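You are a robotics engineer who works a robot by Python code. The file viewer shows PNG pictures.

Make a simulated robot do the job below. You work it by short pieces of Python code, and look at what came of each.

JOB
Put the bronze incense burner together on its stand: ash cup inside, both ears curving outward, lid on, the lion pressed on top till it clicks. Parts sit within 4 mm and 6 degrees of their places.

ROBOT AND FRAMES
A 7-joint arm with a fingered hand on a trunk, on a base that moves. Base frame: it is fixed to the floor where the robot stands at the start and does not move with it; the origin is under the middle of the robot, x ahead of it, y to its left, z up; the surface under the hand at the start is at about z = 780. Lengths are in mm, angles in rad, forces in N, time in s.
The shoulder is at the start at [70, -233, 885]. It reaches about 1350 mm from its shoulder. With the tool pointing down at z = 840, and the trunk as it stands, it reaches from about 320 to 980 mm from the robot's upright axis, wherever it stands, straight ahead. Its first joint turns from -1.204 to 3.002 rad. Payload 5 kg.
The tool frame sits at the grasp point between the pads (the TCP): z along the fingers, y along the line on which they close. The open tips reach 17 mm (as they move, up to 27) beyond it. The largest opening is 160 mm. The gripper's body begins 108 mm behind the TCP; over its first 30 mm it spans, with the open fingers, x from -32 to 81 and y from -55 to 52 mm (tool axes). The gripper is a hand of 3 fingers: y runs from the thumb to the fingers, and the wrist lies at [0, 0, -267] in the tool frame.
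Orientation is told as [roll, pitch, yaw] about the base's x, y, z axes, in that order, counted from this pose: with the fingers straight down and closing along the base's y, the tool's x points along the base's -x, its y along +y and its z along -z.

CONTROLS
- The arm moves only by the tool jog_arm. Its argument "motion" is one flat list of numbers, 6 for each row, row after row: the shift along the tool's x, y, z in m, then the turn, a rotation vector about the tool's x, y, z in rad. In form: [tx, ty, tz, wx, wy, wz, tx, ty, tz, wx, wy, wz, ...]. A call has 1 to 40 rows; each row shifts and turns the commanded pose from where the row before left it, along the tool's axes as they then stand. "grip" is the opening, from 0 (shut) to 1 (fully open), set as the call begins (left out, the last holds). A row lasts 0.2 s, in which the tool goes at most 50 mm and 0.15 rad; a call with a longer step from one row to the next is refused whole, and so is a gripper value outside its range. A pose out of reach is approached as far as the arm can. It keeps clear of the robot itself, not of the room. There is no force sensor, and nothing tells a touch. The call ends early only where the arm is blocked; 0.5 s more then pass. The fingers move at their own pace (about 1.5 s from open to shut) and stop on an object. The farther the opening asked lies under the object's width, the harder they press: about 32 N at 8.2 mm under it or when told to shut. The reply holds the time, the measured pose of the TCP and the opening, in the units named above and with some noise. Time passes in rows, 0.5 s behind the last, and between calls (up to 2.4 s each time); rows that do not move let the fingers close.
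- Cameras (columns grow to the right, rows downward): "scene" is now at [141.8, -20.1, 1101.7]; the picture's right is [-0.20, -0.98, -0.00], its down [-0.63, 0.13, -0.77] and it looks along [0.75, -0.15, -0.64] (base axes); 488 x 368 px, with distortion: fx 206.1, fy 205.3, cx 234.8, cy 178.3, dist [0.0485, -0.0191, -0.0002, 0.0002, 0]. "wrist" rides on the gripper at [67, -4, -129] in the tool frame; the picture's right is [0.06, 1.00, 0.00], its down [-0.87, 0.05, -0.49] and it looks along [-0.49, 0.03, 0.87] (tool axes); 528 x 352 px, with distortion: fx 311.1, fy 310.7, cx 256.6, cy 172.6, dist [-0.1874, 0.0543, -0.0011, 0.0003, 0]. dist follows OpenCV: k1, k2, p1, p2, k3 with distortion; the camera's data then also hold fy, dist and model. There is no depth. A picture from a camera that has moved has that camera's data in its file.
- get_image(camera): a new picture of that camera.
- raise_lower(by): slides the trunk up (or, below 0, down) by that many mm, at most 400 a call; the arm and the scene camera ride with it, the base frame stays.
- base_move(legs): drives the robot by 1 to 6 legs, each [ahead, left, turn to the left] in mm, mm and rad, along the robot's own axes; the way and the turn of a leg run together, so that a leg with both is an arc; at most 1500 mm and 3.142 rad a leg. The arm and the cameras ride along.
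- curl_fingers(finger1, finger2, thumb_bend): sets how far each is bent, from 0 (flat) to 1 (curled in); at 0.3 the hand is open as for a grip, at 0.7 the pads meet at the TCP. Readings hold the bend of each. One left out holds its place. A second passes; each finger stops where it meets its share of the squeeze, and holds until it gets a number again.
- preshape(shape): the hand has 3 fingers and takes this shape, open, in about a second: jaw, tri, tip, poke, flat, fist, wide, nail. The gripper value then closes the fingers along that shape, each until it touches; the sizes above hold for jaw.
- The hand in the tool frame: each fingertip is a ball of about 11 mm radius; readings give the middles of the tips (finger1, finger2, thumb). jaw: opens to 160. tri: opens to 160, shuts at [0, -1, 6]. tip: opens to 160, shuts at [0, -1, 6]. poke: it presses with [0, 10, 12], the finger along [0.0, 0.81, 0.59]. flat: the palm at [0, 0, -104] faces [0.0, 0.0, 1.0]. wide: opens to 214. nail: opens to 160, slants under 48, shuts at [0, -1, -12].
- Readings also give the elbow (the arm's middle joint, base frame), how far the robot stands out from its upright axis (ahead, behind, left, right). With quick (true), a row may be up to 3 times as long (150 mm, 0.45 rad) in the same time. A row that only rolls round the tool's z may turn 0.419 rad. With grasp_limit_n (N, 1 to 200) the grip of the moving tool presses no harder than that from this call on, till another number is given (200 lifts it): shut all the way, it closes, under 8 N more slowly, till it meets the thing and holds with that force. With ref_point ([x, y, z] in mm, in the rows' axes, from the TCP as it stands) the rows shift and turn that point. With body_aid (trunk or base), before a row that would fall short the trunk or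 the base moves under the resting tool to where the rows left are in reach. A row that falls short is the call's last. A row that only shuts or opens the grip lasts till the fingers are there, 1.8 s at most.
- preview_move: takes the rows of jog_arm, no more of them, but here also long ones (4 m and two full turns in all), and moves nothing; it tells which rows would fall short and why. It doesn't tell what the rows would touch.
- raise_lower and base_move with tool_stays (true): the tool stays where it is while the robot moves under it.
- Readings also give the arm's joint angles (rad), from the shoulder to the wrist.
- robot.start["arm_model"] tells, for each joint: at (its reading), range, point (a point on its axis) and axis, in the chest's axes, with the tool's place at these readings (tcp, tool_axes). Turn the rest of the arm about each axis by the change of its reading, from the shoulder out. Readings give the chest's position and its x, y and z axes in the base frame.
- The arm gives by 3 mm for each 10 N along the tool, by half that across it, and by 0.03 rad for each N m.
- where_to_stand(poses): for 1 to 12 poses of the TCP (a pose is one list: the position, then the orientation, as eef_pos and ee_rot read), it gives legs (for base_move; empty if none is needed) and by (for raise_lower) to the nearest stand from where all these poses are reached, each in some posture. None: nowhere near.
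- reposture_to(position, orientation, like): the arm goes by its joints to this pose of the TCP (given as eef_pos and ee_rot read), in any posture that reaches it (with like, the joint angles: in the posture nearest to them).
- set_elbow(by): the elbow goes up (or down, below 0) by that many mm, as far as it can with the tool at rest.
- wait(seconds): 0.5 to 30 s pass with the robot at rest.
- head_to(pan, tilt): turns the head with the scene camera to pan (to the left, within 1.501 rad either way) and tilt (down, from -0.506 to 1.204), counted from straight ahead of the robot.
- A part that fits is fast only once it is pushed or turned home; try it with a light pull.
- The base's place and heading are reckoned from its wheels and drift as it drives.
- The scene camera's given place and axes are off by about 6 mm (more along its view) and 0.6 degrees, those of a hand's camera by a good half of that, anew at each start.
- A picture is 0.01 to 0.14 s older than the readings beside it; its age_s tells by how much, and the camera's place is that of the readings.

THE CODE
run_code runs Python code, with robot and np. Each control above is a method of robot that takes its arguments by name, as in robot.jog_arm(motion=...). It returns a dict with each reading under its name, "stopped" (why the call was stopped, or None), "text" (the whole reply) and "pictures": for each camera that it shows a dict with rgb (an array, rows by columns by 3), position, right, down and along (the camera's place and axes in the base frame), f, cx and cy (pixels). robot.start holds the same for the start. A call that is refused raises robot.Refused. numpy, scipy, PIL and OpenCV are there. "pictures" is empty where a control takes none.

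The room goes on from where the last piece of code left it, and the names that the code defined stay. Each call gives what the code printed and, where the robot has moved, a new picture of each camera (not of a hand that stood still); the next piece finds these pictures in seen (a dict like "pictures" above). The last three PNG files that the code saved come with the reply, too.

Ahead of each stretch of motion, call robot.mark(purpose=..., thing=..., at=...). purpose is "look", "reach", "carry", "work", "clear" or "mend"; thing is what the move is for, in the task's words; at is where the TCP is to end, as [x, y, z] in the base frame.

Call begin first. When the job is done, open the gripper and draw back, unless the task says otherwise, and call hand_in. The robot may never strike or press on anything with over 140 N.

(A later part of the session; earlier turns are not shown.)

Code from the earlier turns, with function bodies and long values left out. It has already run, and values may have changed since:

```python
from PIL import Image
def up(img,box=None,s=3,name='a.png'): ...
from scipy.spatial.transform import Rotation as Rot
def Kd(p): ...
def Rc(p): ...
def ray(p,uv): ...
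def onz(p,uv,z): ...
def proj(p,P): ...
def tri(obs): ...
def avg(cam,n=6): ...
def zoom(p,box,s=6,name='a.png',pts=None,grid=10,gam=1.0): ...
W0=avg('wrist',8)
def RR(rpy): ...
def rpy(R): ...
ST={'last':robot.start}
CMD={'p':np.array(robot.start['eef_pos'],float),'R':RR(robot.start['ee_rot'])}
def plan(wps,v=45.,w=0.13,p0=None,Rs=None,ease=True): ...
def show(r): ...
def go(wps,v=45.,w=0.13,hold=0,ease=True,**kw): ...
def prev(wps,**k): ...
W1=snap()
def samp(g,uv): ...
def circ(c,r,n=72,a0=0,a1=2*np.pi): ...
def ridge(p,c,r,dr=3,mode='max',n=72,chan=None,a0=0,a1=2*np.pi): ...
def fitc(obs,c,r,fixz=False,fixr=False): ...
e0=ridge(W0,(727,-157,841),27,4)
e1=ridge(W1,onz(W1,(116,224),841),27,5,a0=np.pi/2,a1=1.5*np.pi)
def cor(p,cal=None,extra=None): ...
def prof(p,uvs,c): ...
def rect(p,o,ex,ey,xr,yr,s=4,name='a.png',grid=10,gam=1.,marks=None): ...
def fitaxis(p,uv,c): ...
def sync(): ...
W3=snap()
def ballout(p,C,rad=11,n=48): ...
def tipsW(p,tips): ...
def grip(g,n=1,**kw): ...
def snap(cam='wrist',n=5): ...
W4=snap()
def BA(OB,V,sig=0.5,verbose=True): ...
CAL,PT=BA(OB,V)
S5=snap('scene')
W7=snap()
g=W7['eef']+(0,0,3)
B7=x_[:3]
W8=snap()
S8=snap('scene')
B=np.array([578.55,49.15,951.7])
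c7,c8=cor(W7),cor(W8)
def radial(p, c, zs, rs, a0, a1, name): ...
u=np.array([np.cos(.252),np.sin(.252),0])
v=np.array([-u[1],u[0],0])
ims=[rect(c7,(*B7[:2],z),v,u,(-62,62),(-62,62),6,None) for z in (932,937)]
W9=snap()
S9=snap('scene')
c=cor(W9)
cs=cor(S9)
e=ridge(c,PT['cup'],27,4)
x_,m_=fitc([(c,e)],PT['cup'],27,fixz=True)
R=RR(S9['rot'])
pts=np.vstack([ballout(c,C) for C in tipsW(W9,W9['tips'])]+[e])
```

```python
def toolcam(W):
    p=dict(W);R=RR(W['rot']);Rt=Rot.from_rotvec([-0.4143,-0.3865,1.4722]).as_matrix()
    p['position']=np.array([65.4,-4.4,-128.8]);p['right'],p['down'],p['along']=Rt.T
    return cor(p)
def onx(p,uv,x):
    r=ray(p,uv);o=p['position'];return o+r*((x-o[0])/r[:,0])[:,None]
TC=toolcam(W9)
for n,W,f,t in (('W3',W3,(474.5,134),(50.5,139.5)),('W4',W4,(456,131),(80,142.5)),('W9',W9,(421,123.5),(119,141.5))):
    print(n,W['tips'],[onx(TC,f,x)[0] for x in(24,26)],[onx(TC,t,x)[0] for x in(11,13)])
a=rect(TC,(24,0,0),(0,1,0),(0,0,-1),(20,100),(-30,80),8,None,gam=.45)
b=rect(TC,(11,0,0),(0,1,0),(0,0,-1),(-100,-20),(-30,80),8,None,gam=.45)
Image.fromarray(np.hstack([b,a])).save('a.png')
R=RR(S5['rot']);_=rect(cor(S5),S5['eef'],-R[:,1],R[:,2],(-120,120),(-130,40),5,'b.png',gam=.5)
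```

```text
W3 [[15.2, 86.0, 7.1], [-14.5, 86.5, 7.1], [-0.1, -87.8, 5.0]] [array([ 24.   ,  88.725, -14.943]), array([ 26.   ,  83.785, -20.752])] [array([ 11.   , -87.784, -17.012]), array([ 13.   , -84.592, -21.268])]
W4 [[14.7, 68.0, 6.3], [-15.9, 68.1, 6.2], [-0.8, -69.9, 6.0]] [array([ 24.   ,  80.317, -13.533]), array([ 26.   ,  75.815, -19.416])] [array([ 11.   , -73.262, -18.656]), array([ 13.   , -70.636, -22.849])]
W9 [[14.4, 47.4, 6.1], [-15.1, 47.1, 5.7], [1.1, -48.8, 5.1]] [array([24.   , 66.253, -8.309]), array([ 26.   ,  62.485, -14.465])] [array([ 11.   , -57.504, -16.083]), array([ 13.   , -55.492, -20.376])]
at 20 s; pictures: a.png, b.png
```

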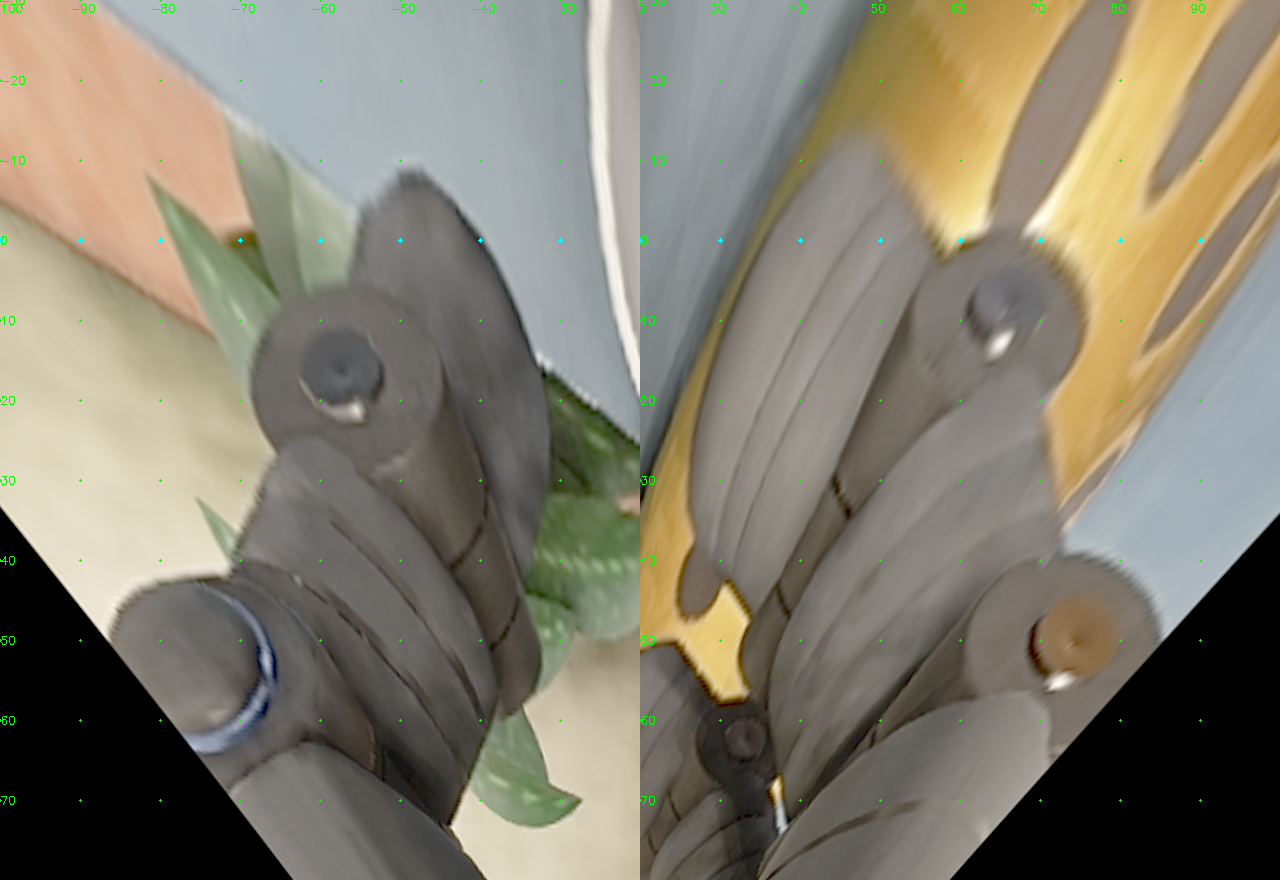

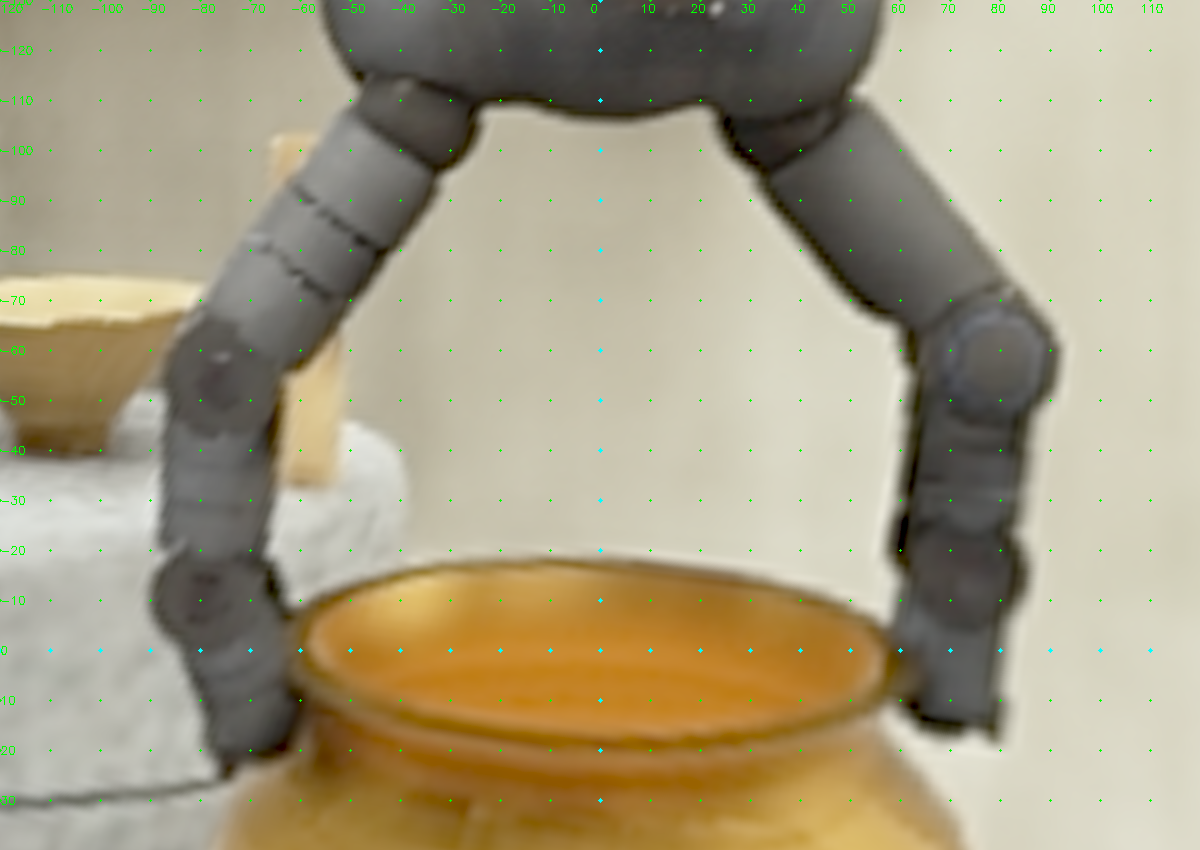

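```python
robot.mark(purpose='reach',thing='ash cup (hand shaped for a wall pinch)',at=[725,-156,882])
r=robot.curl_fingers(finger1=0.0,finger2=0.0,thumb_bend=0.9);ST['last']=r;show(r)
W10=snap();S10=snap('scene');cs=cor(S10)
R=RR(S10['rot']);_=rect(cs,S10['eef'],-R[:,1],R[:,2],(-100,100),(-130,110),5,'a.png',gam=.6)
pts=np.vstack([ballout(TC,np.array(C,float)) for C in W10['tips']])
zoom(W10,(0,0,528,352),3,'b.png',pts=pts,gam=.6,grid=20)
```

```text
t 21.1 stop None pos [724.1, -155.1, 883.1] rot [0.001, -0.003, 0.156] w 69.9 bend [0.21, 0.23, 0.87] 
 tips [[14.9, 102.0, -2.9], [-14.9, 100.3, -2.1], [-0.1, 20.6, -20.6]] 
 q [2.557, 0.424, -2.297, 1.792, -1.166, 0.794, 1.045] elbow [379.7, -439.8, 1308.1] trunk [-275.0, 665.0] base [-4.7, -1.0, 0.002]
at 21 s; pictures: scene, wrist, a.png, b.png
```

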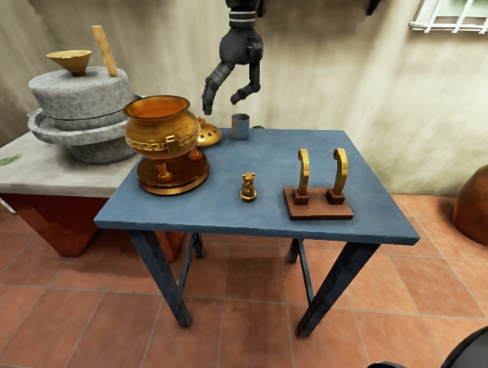

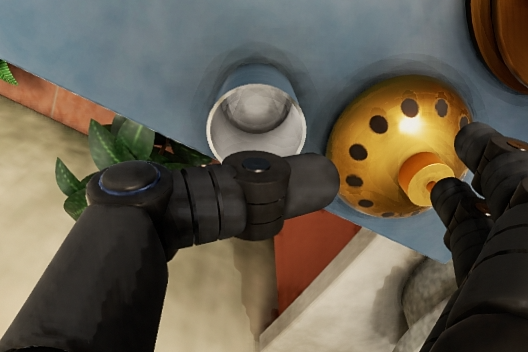

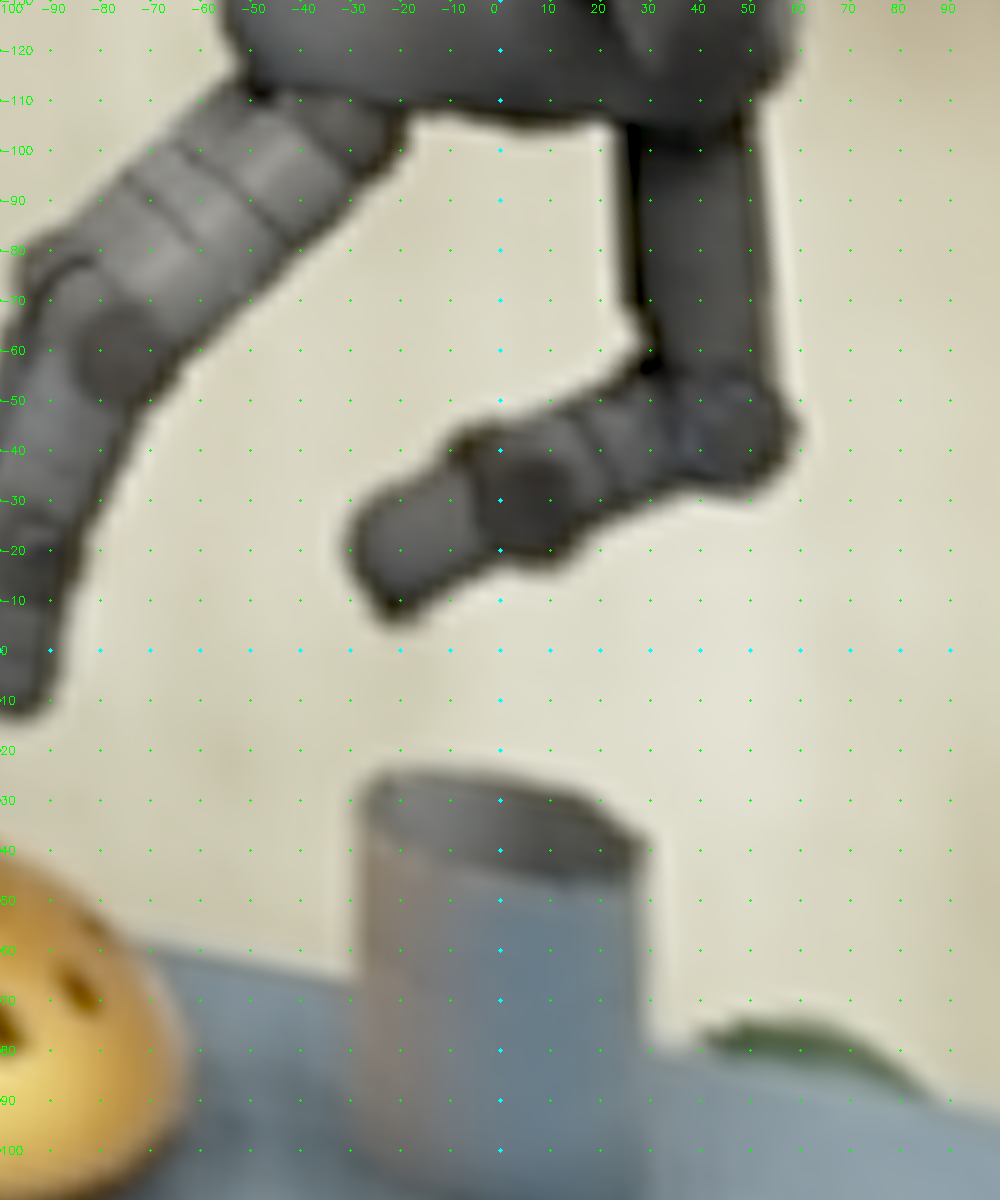

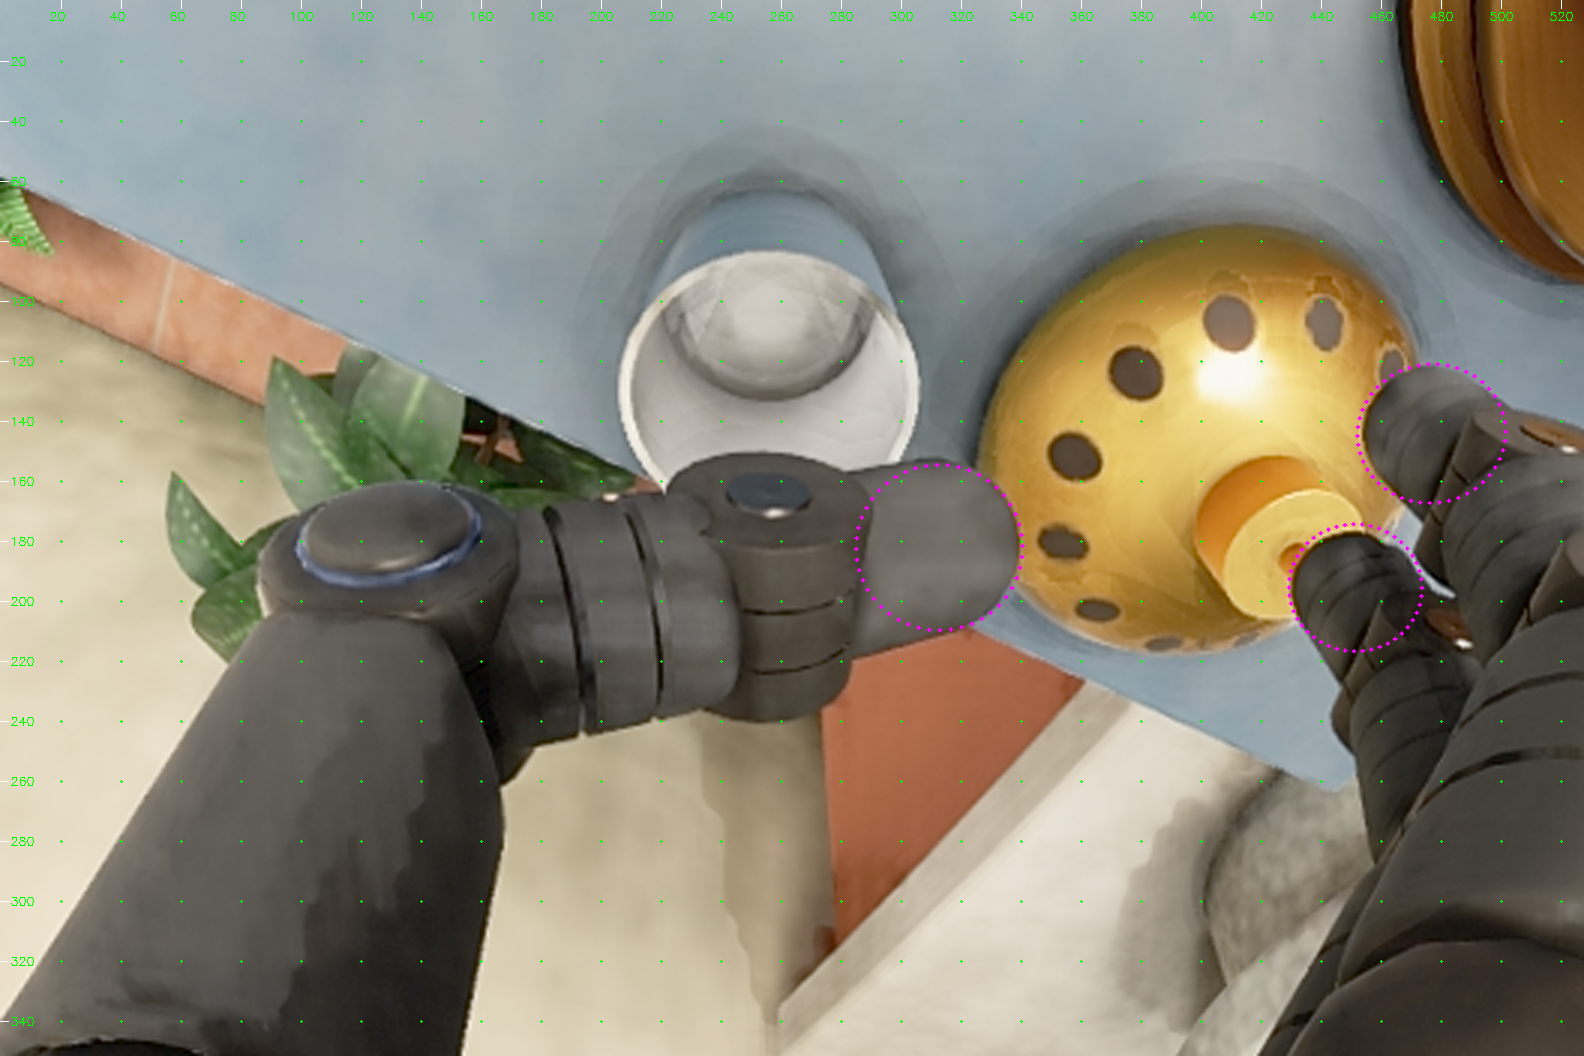

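```python
robot.mark(purpose='reach',thing='ash cup (straight fingers, to fit the neck)',at=[725,-156,882])
r=robot.preshape(shape='flat');ST['last']=r;show(r);print(r['text'])
W11=snap();S11=snap('scene');cs=cor(S11)
R=RR(S11['rot']);_=rect(cs,S11['eef'],-R[:,1],R[:,2],(-100,100),(-130,110),5,'a.png',gam=.6)
```

```text
t 22.0 stop None pos [724.1, -155.1, 883.1] rot [0.001, -0.003, 0.156] w 0.0 bend [0.5, 0.51, 0.23] 
 tips [[14.9, 43.9, 19.9], [-14.7, 41.9, 19.9], [-0.1, 36.3, -3.8]] 
 q [2.557, 0.424, -2.297, 1.792, -1.166, 0.794, 1.045] elbow [379.7, -439.8, 1308.1] trunk [-275.0, 665.0] base [-4.7, -1.0, 0.002]
clock: 22.0
eef_pos: [724.1, -155.1, 883.1]
ee_rot: [0.001, -0.003, 0.156]
gripper_width: 0.0
shape: flat
bend: [0.5, 0.51, 0.23]
fingertips: [[14.9, 43.9, 19.9], [-14.7, 41.9, 19.9], [-0.1, 36.3, -3.8]]
joint angles: [2.557, 0.424, -2.297, 1.792, -1.166, 0.794, 1.045]
elbow: [379.7, -439.8, 1308.1]
trunk travel left (down, up): [-275.0, 665.0]
robot x, y, heading: [-4.7, -1.0, 0.002]
stands out: [787.0, 280.0, 280.0, 538.0]
chest position: [2.7, -2.7, 884.2]
chest axes: [[1.0, 0.0, -0.0039], [0.0, 1.0, 0.0031], [0.0039, -0.0031, 1.0]]
head pan, tilt: [-0.199, 0.696]
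at 22 s; pictures: scene, wrist, a.png
```

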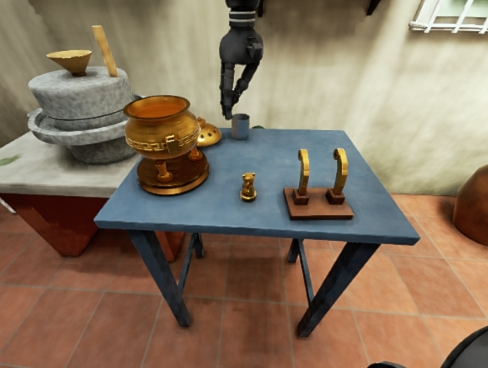

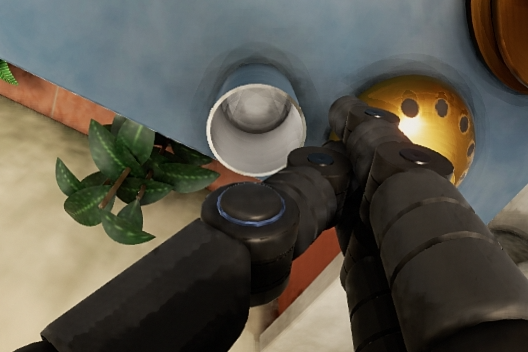

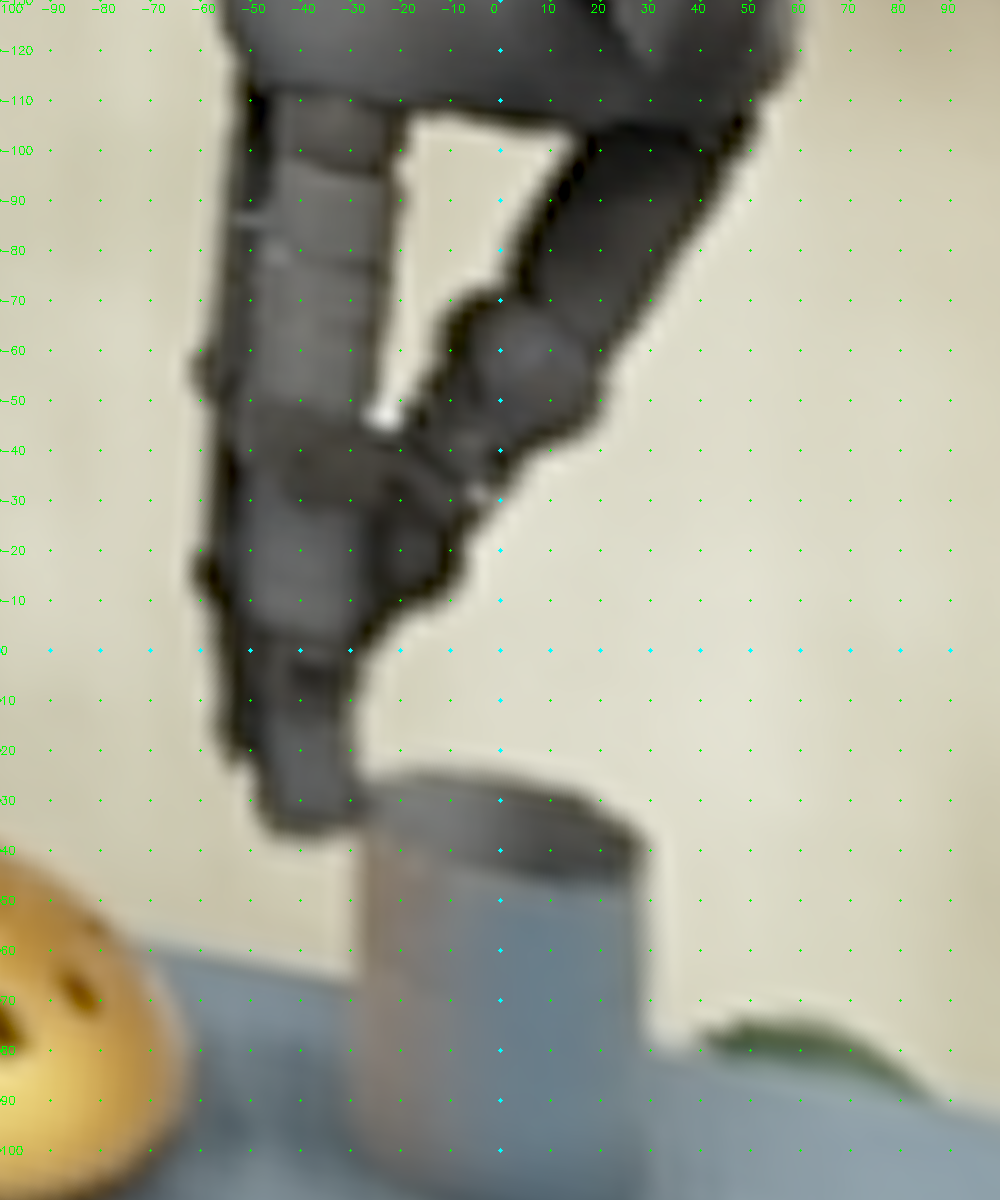

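```python
r=robot.curl_fingers(thumb_bend=0.78);ST['last']=r;show(r)
W12=snap();S12=snap('scene');cs=cor(S12)
R=RR(S12['rot']);_=rect(cs,S12['eef'],-R[:,1],R[:,2],(-100,100),(-130,110),5,'a.png',gam=.6)
```

```text
t 23.3 stop None pos [724.1, -155.1, 883.1] rot [0.001, -0.003, 0.156] w 10.6 bend [0.61, 0.6, 0.32] 
 tips [[15.3, 17.9, 18.1], [-14.9, 20.6, 18.6], [-0.1, -0.3, 10.3]] 
 q [2.557, 0.424, -2.297, 1.792, -1.166, 0.794, 1.045] elbow [379.7, -439.8, 1308.1] trunk [-275.0, 665.0] base [-4.7, -1.0, 0.002]
at 23 s; pictures: scene, wrist, a.png
```

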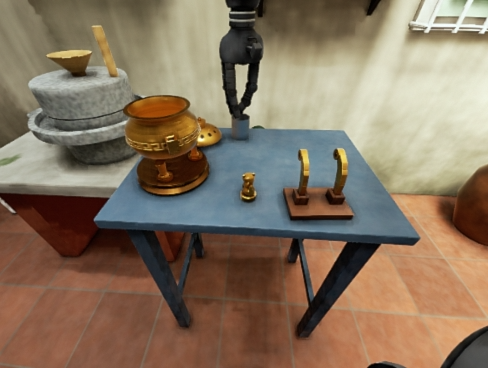

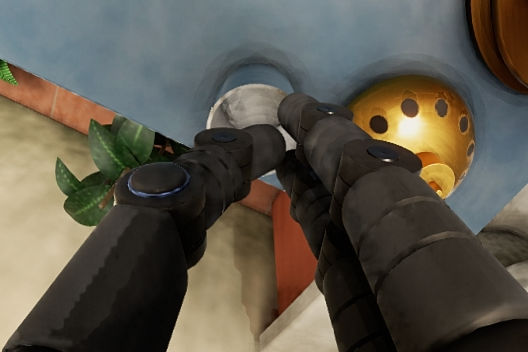

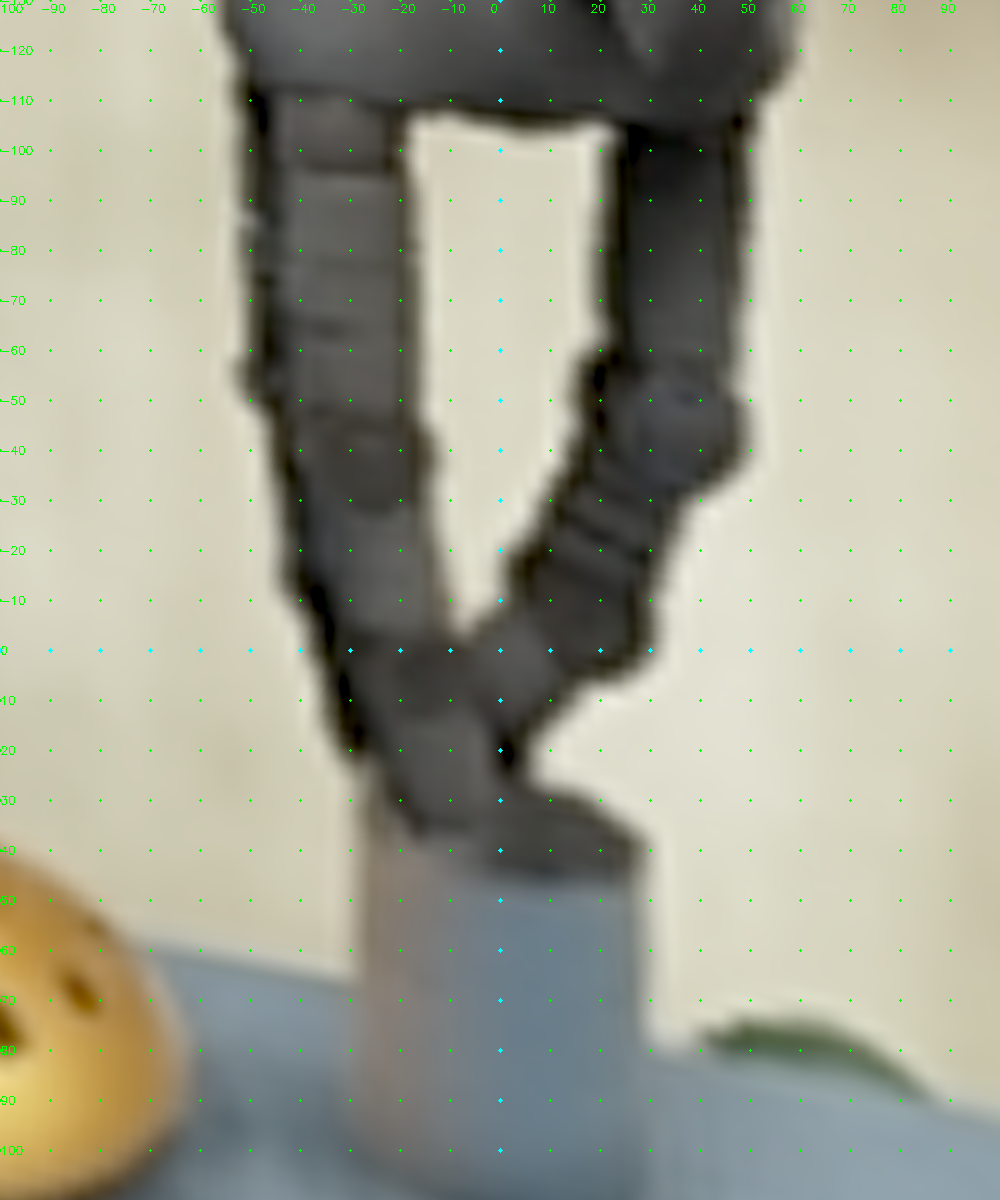

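```python
W13=snap();S13=snap('scene');cs=cor(S13)
R=RR(S13['rot']);_=rect(cs,S13['eef'],-R[:,1],R[:,2],(-100,100),(-130,110),5,'a.png',gam=.6)
print(robot.preview_move(motion=[0.]*6)['text'])
zoom(W13,(0,0,528,352),2,'b.png',gam=.6,grid=0)
```

```text
every row is in reach
fingertips at the last pose, as now bent (base frame): [[707.0, -140.0, 866.0], [737.0, -133.0, 865.0], [725.0, -156.0, 874.0]]
at 23 s; pictures: scene, wrist, a.png, b.png
```

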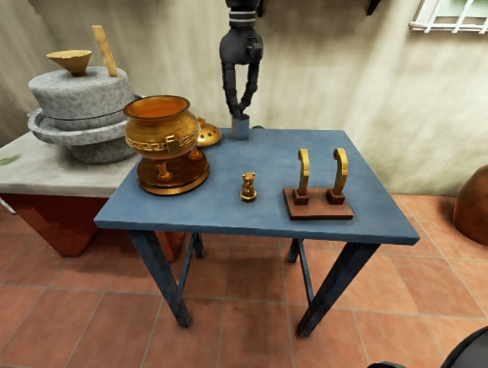

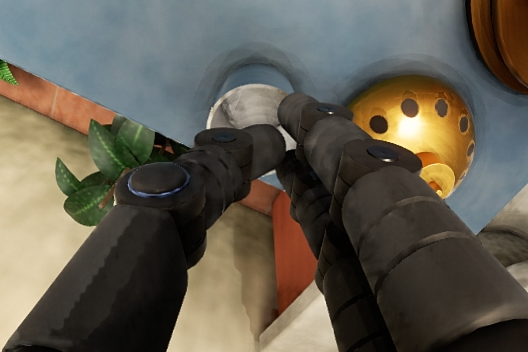

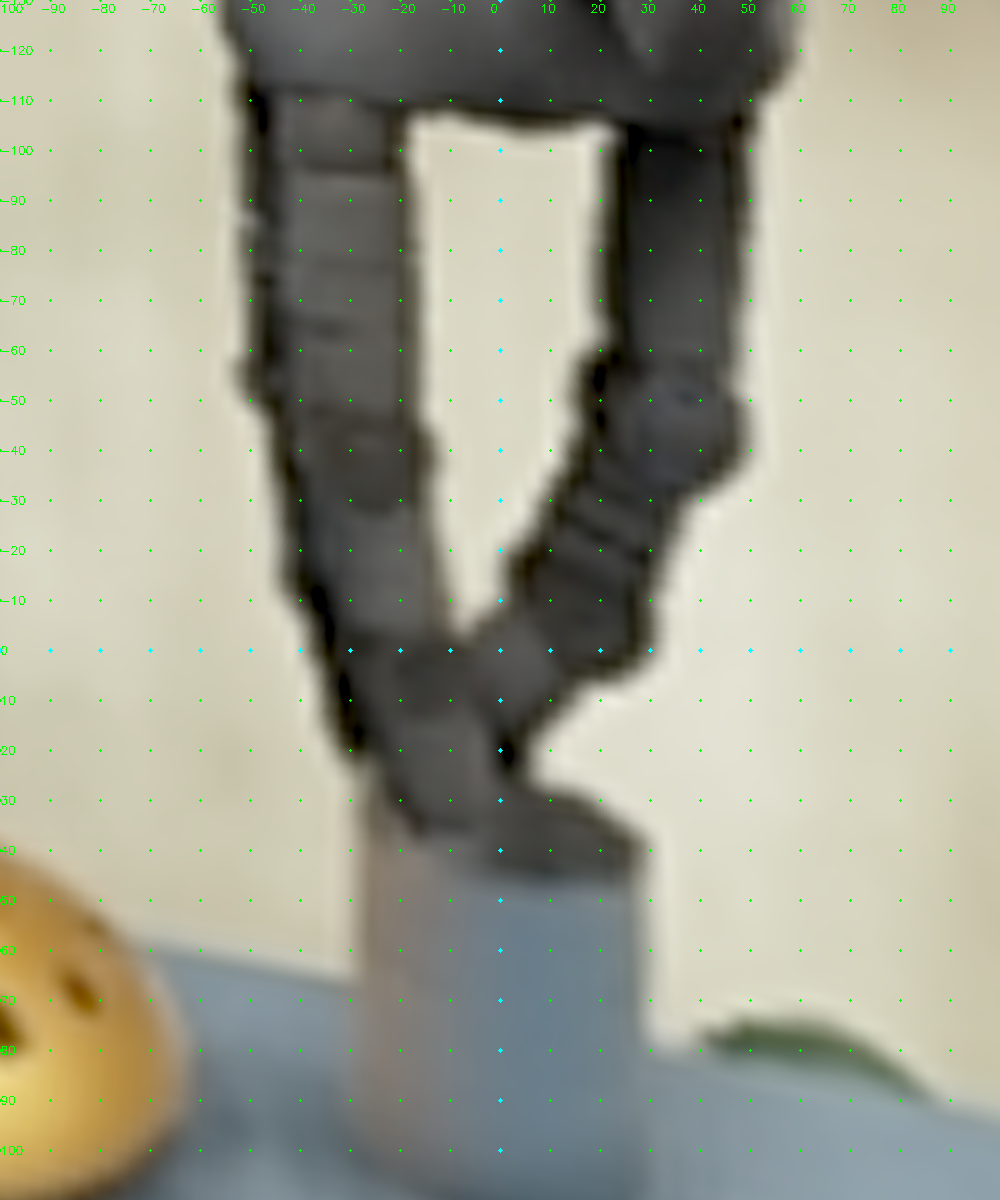

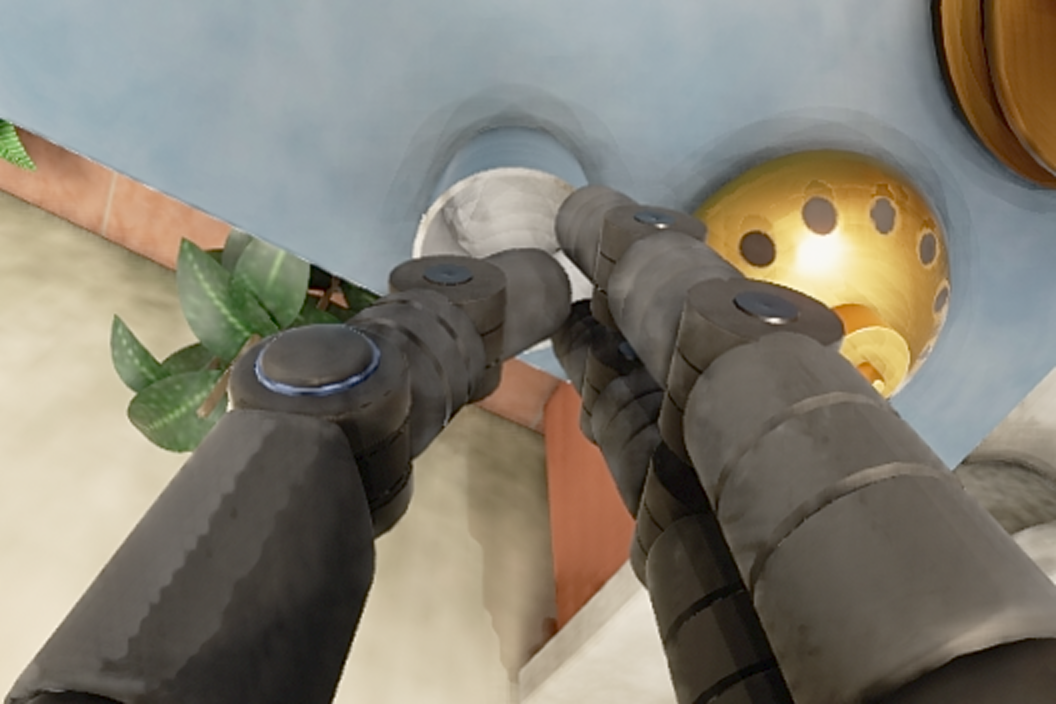

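```python
r=robot.wait(seconds=0.5);ST['last']=r;show(r);print(r['shape'])
```

```text
t 23.8 stop None pos [724.1, -155.1, 883.1] rot [0.001, -0.003, 0.156] w 21.9 bend [0.61, 0.6, 0.35] 
 tips [[15.3, 17.9, 18.1], [-14.9, 20.6, 18.6], [-0.1, -14.5, 10.8]] 
 q [2.557, 0.424, -2.297, 1.792, -1.166, 0.794, 1.045] elbow [379.7, -439.8, 1308.1] trunk [-275.0, 665.0] base [-4.7, -1.0, 0.002]
fingers
at 24 s; pictures: scene, wrist
```

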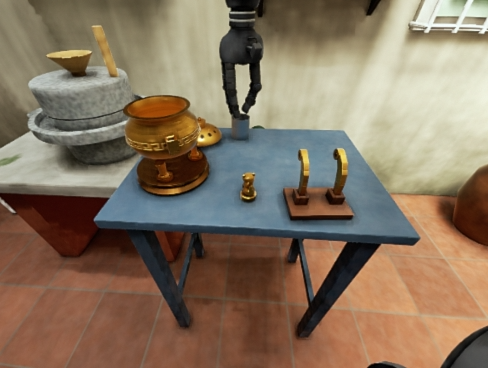

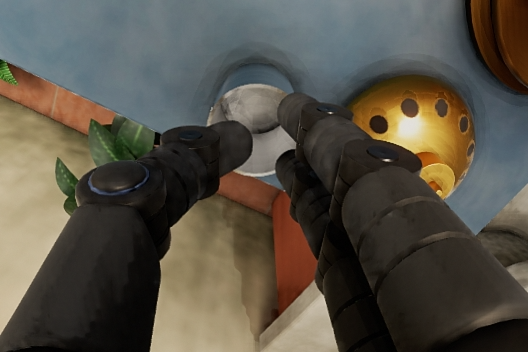

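```python
W14=snap();S14=snap('scene')
a=rect(TC,(25,0,0),(0,1,0),(0,0,-1),(-10,70),(-40,80),8,None,gam=.45) if False else None
def tc(W):
    p=dict(TC);p['rgb']=W['rgb'];return p
a=rect(tc(W14),(25,0,0),(0,1,0),(0,0,1),(-10,70),(-80,40),8,None,gam=.45)
b=rect(tc(W14),(12,0,0),(0,1,0),(0,0,1),(-70,10),(-80,40),8,None,gam=.45)
Image.fromarray(np.hstack([b,a])).save('a.png')
R=RR(S14['rot']);_=rect(cor(S14),S14['eef'],-R[:,1],R[:,2],(-100,100),(-130,60),5,'b.png',gam=.6)
```

```text
at 24 s; pictures: a.png, b.png
```

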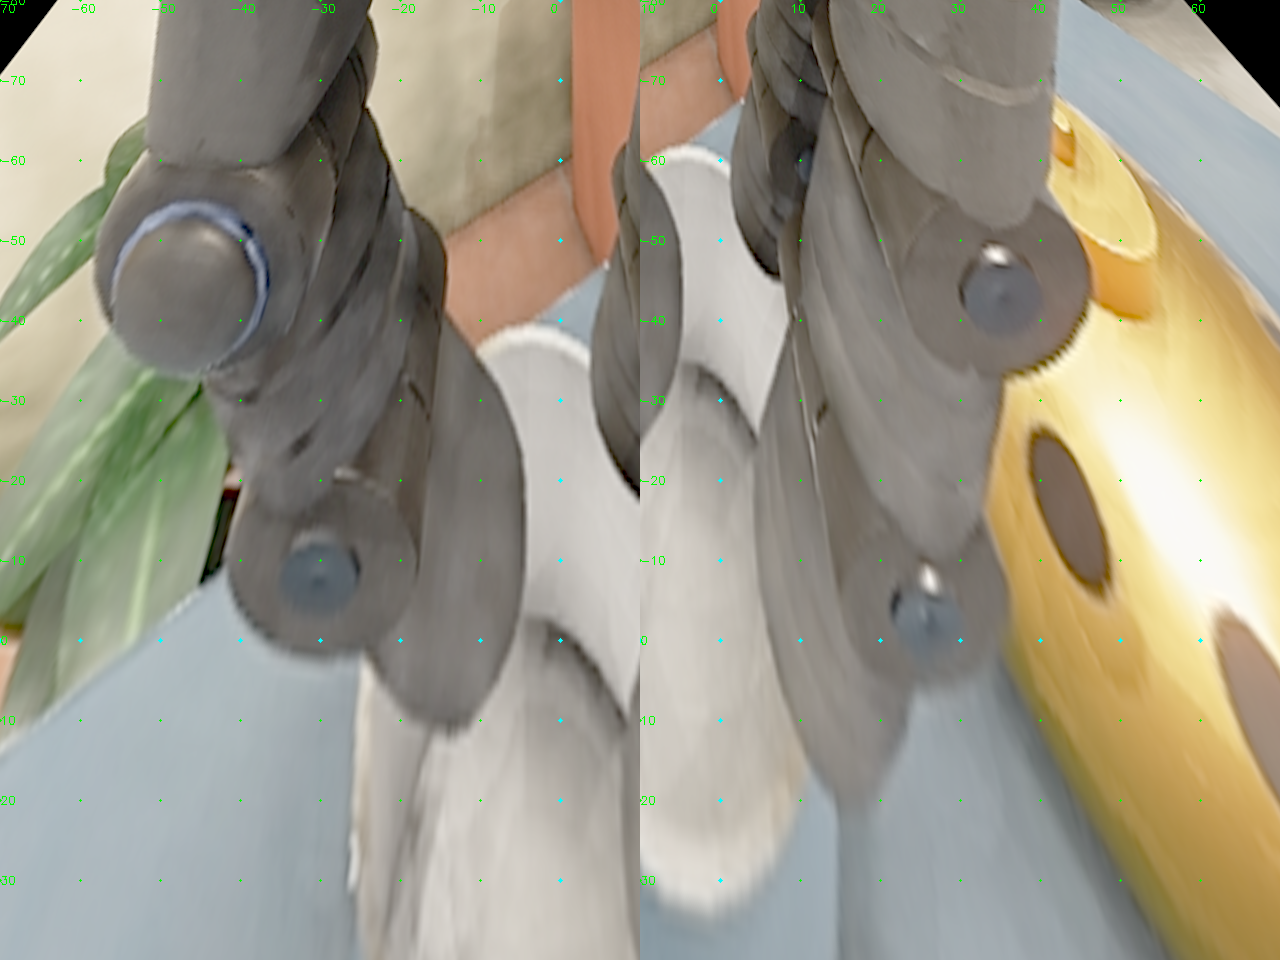

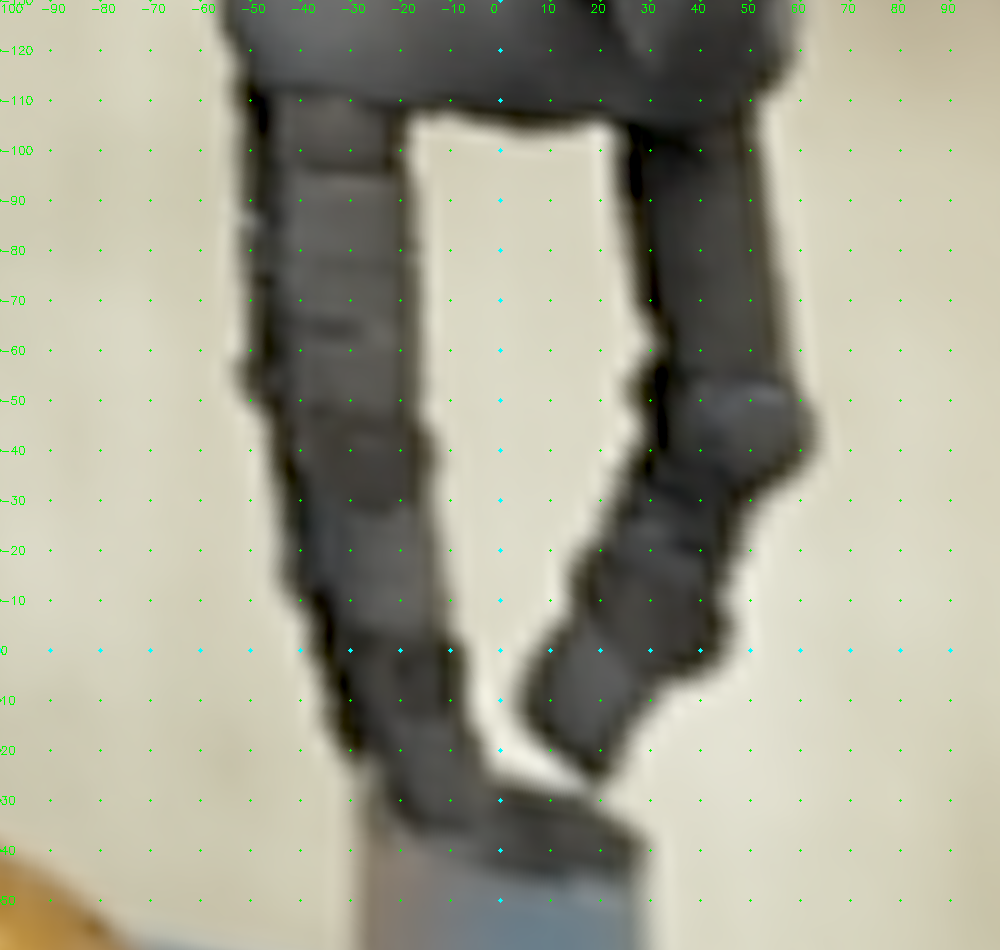

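```python
CUP=np.array([727.2,-157.0,846.0])
Rg=RR((0.27,0,0.15));rimT=np.array([0,-12,-8.7])
pg=CUP-Rg@rimT;print(pg)
Rp=RR((0.27,0,0.15));pp=np.array([B[0],B[1],931])-Rp@rimT
prev([(pg+(0,0,42),Rg),(pg,None),(pg+(0,0,190),None),(pp+(0,0,105),Rp),(pp,None)])
```

```text
[ 725.125 -143.27   840.816]
every row is in reach
fingertips at the last pose, as now bent (base frame): [[558.0, 83.0, 915.0], [587.0, 90.0, 915.0], [578.0, 53.0, 913.0]]
at 24 s; pictures: scene, wrist
```

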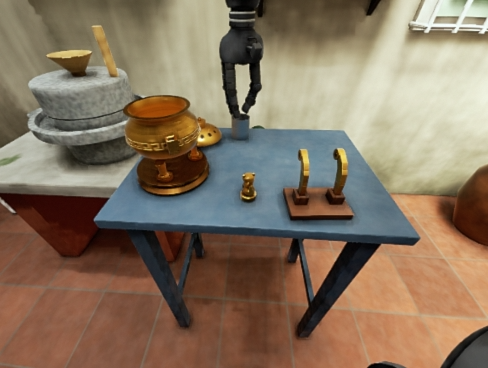

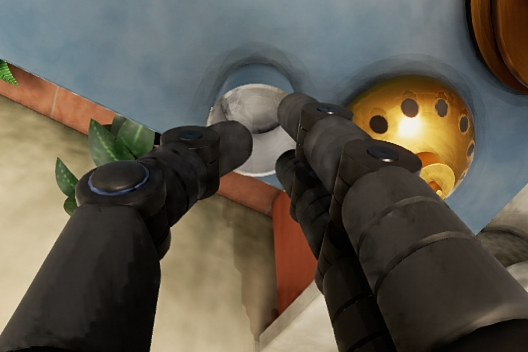

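```python
robot.mark(purpose='reach',thing='ash cup',at=[float(x) for x in pg+(0,0,28)])
r=robot.curl_fingers(thumb_bend=0.735);ST['last']=r;show(r)
r=go([(pg+(0,0,28),Rg)],v=20,w=0.09,hold=1,grasp_limit_n=15)
W15=snap();S15=snap('scene');c=cor(W15)
R=RR(S15['rot']);_=rect(cor(S15),S15['eef'],(R[0,1]*-1/np.cos(.27),-R[1,1]/np.cos(.27),0),(0,0,-1),(-100,100),(-130,100),5,'a.png',gam=.6)
a=rect(tc(W15),(25,0,0),(0,1,0),(0,0,1),(-10,70),(-80,40),8,None,gam=.45)
b=rect(tc(W15),(12,0,0),(0,1,0),(0,0,1),(-70,10),(-80,40),8,None,gam=.45)
Image.fromarray(np.hstack([b,a])).save('b.png')
pts=np.vstack([ballout(c,C) for C in tipsW(W15,W15['tips'])]+[proj(c,circ(CUP,26.8))])
zoom(W15,(140,40,360,220),5,'c.png',pts=pts,gam=.6,grid=20)
```

```text
t 25.1 stop None pos [724.1, -155.1, 883.1] rot [0.001, -0.003, 0.156] w 16.9 bend [0.61, 0.6, 0.74] 
 tips [[15.3, 17.9, 18.1], [-14.9, 20.6, 18.6], [-1.1, -2.8, -1.7]] 
 q [2.557, 0.424, -2.297, 1.792, -1.166, 0.794, 1.045] elbow [379.7, -439.8, 1308.1] trunk [-275.0, 665.0] base [-4.7, -1.0, 0.002]
t 26.3 stop None pos [725.7, -142.0, 871.5] rot [0.272, -0.003, 0.149] w 17.7 bend [0.61, 0.6, 0.73] 
 tips [[15.3, 17.9, 18.1], [-14.9, 20.6, 18.6], [0.3, -6.3, 1.9]] 
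 q [2.443, 0.609, -2.155, 1.806, -1.093, 0.799, 1.1] elbow [392.0, -527.4, 1238.1] trunk [-275.0, 665.0] base [-4.7, -0.9, 0.002]
 err [0.575 1.27  2.684] [ 0.002 -0.003 -0.001]
at 26 s; pictures: scene, wrist, a.png, b.png, c.png
```

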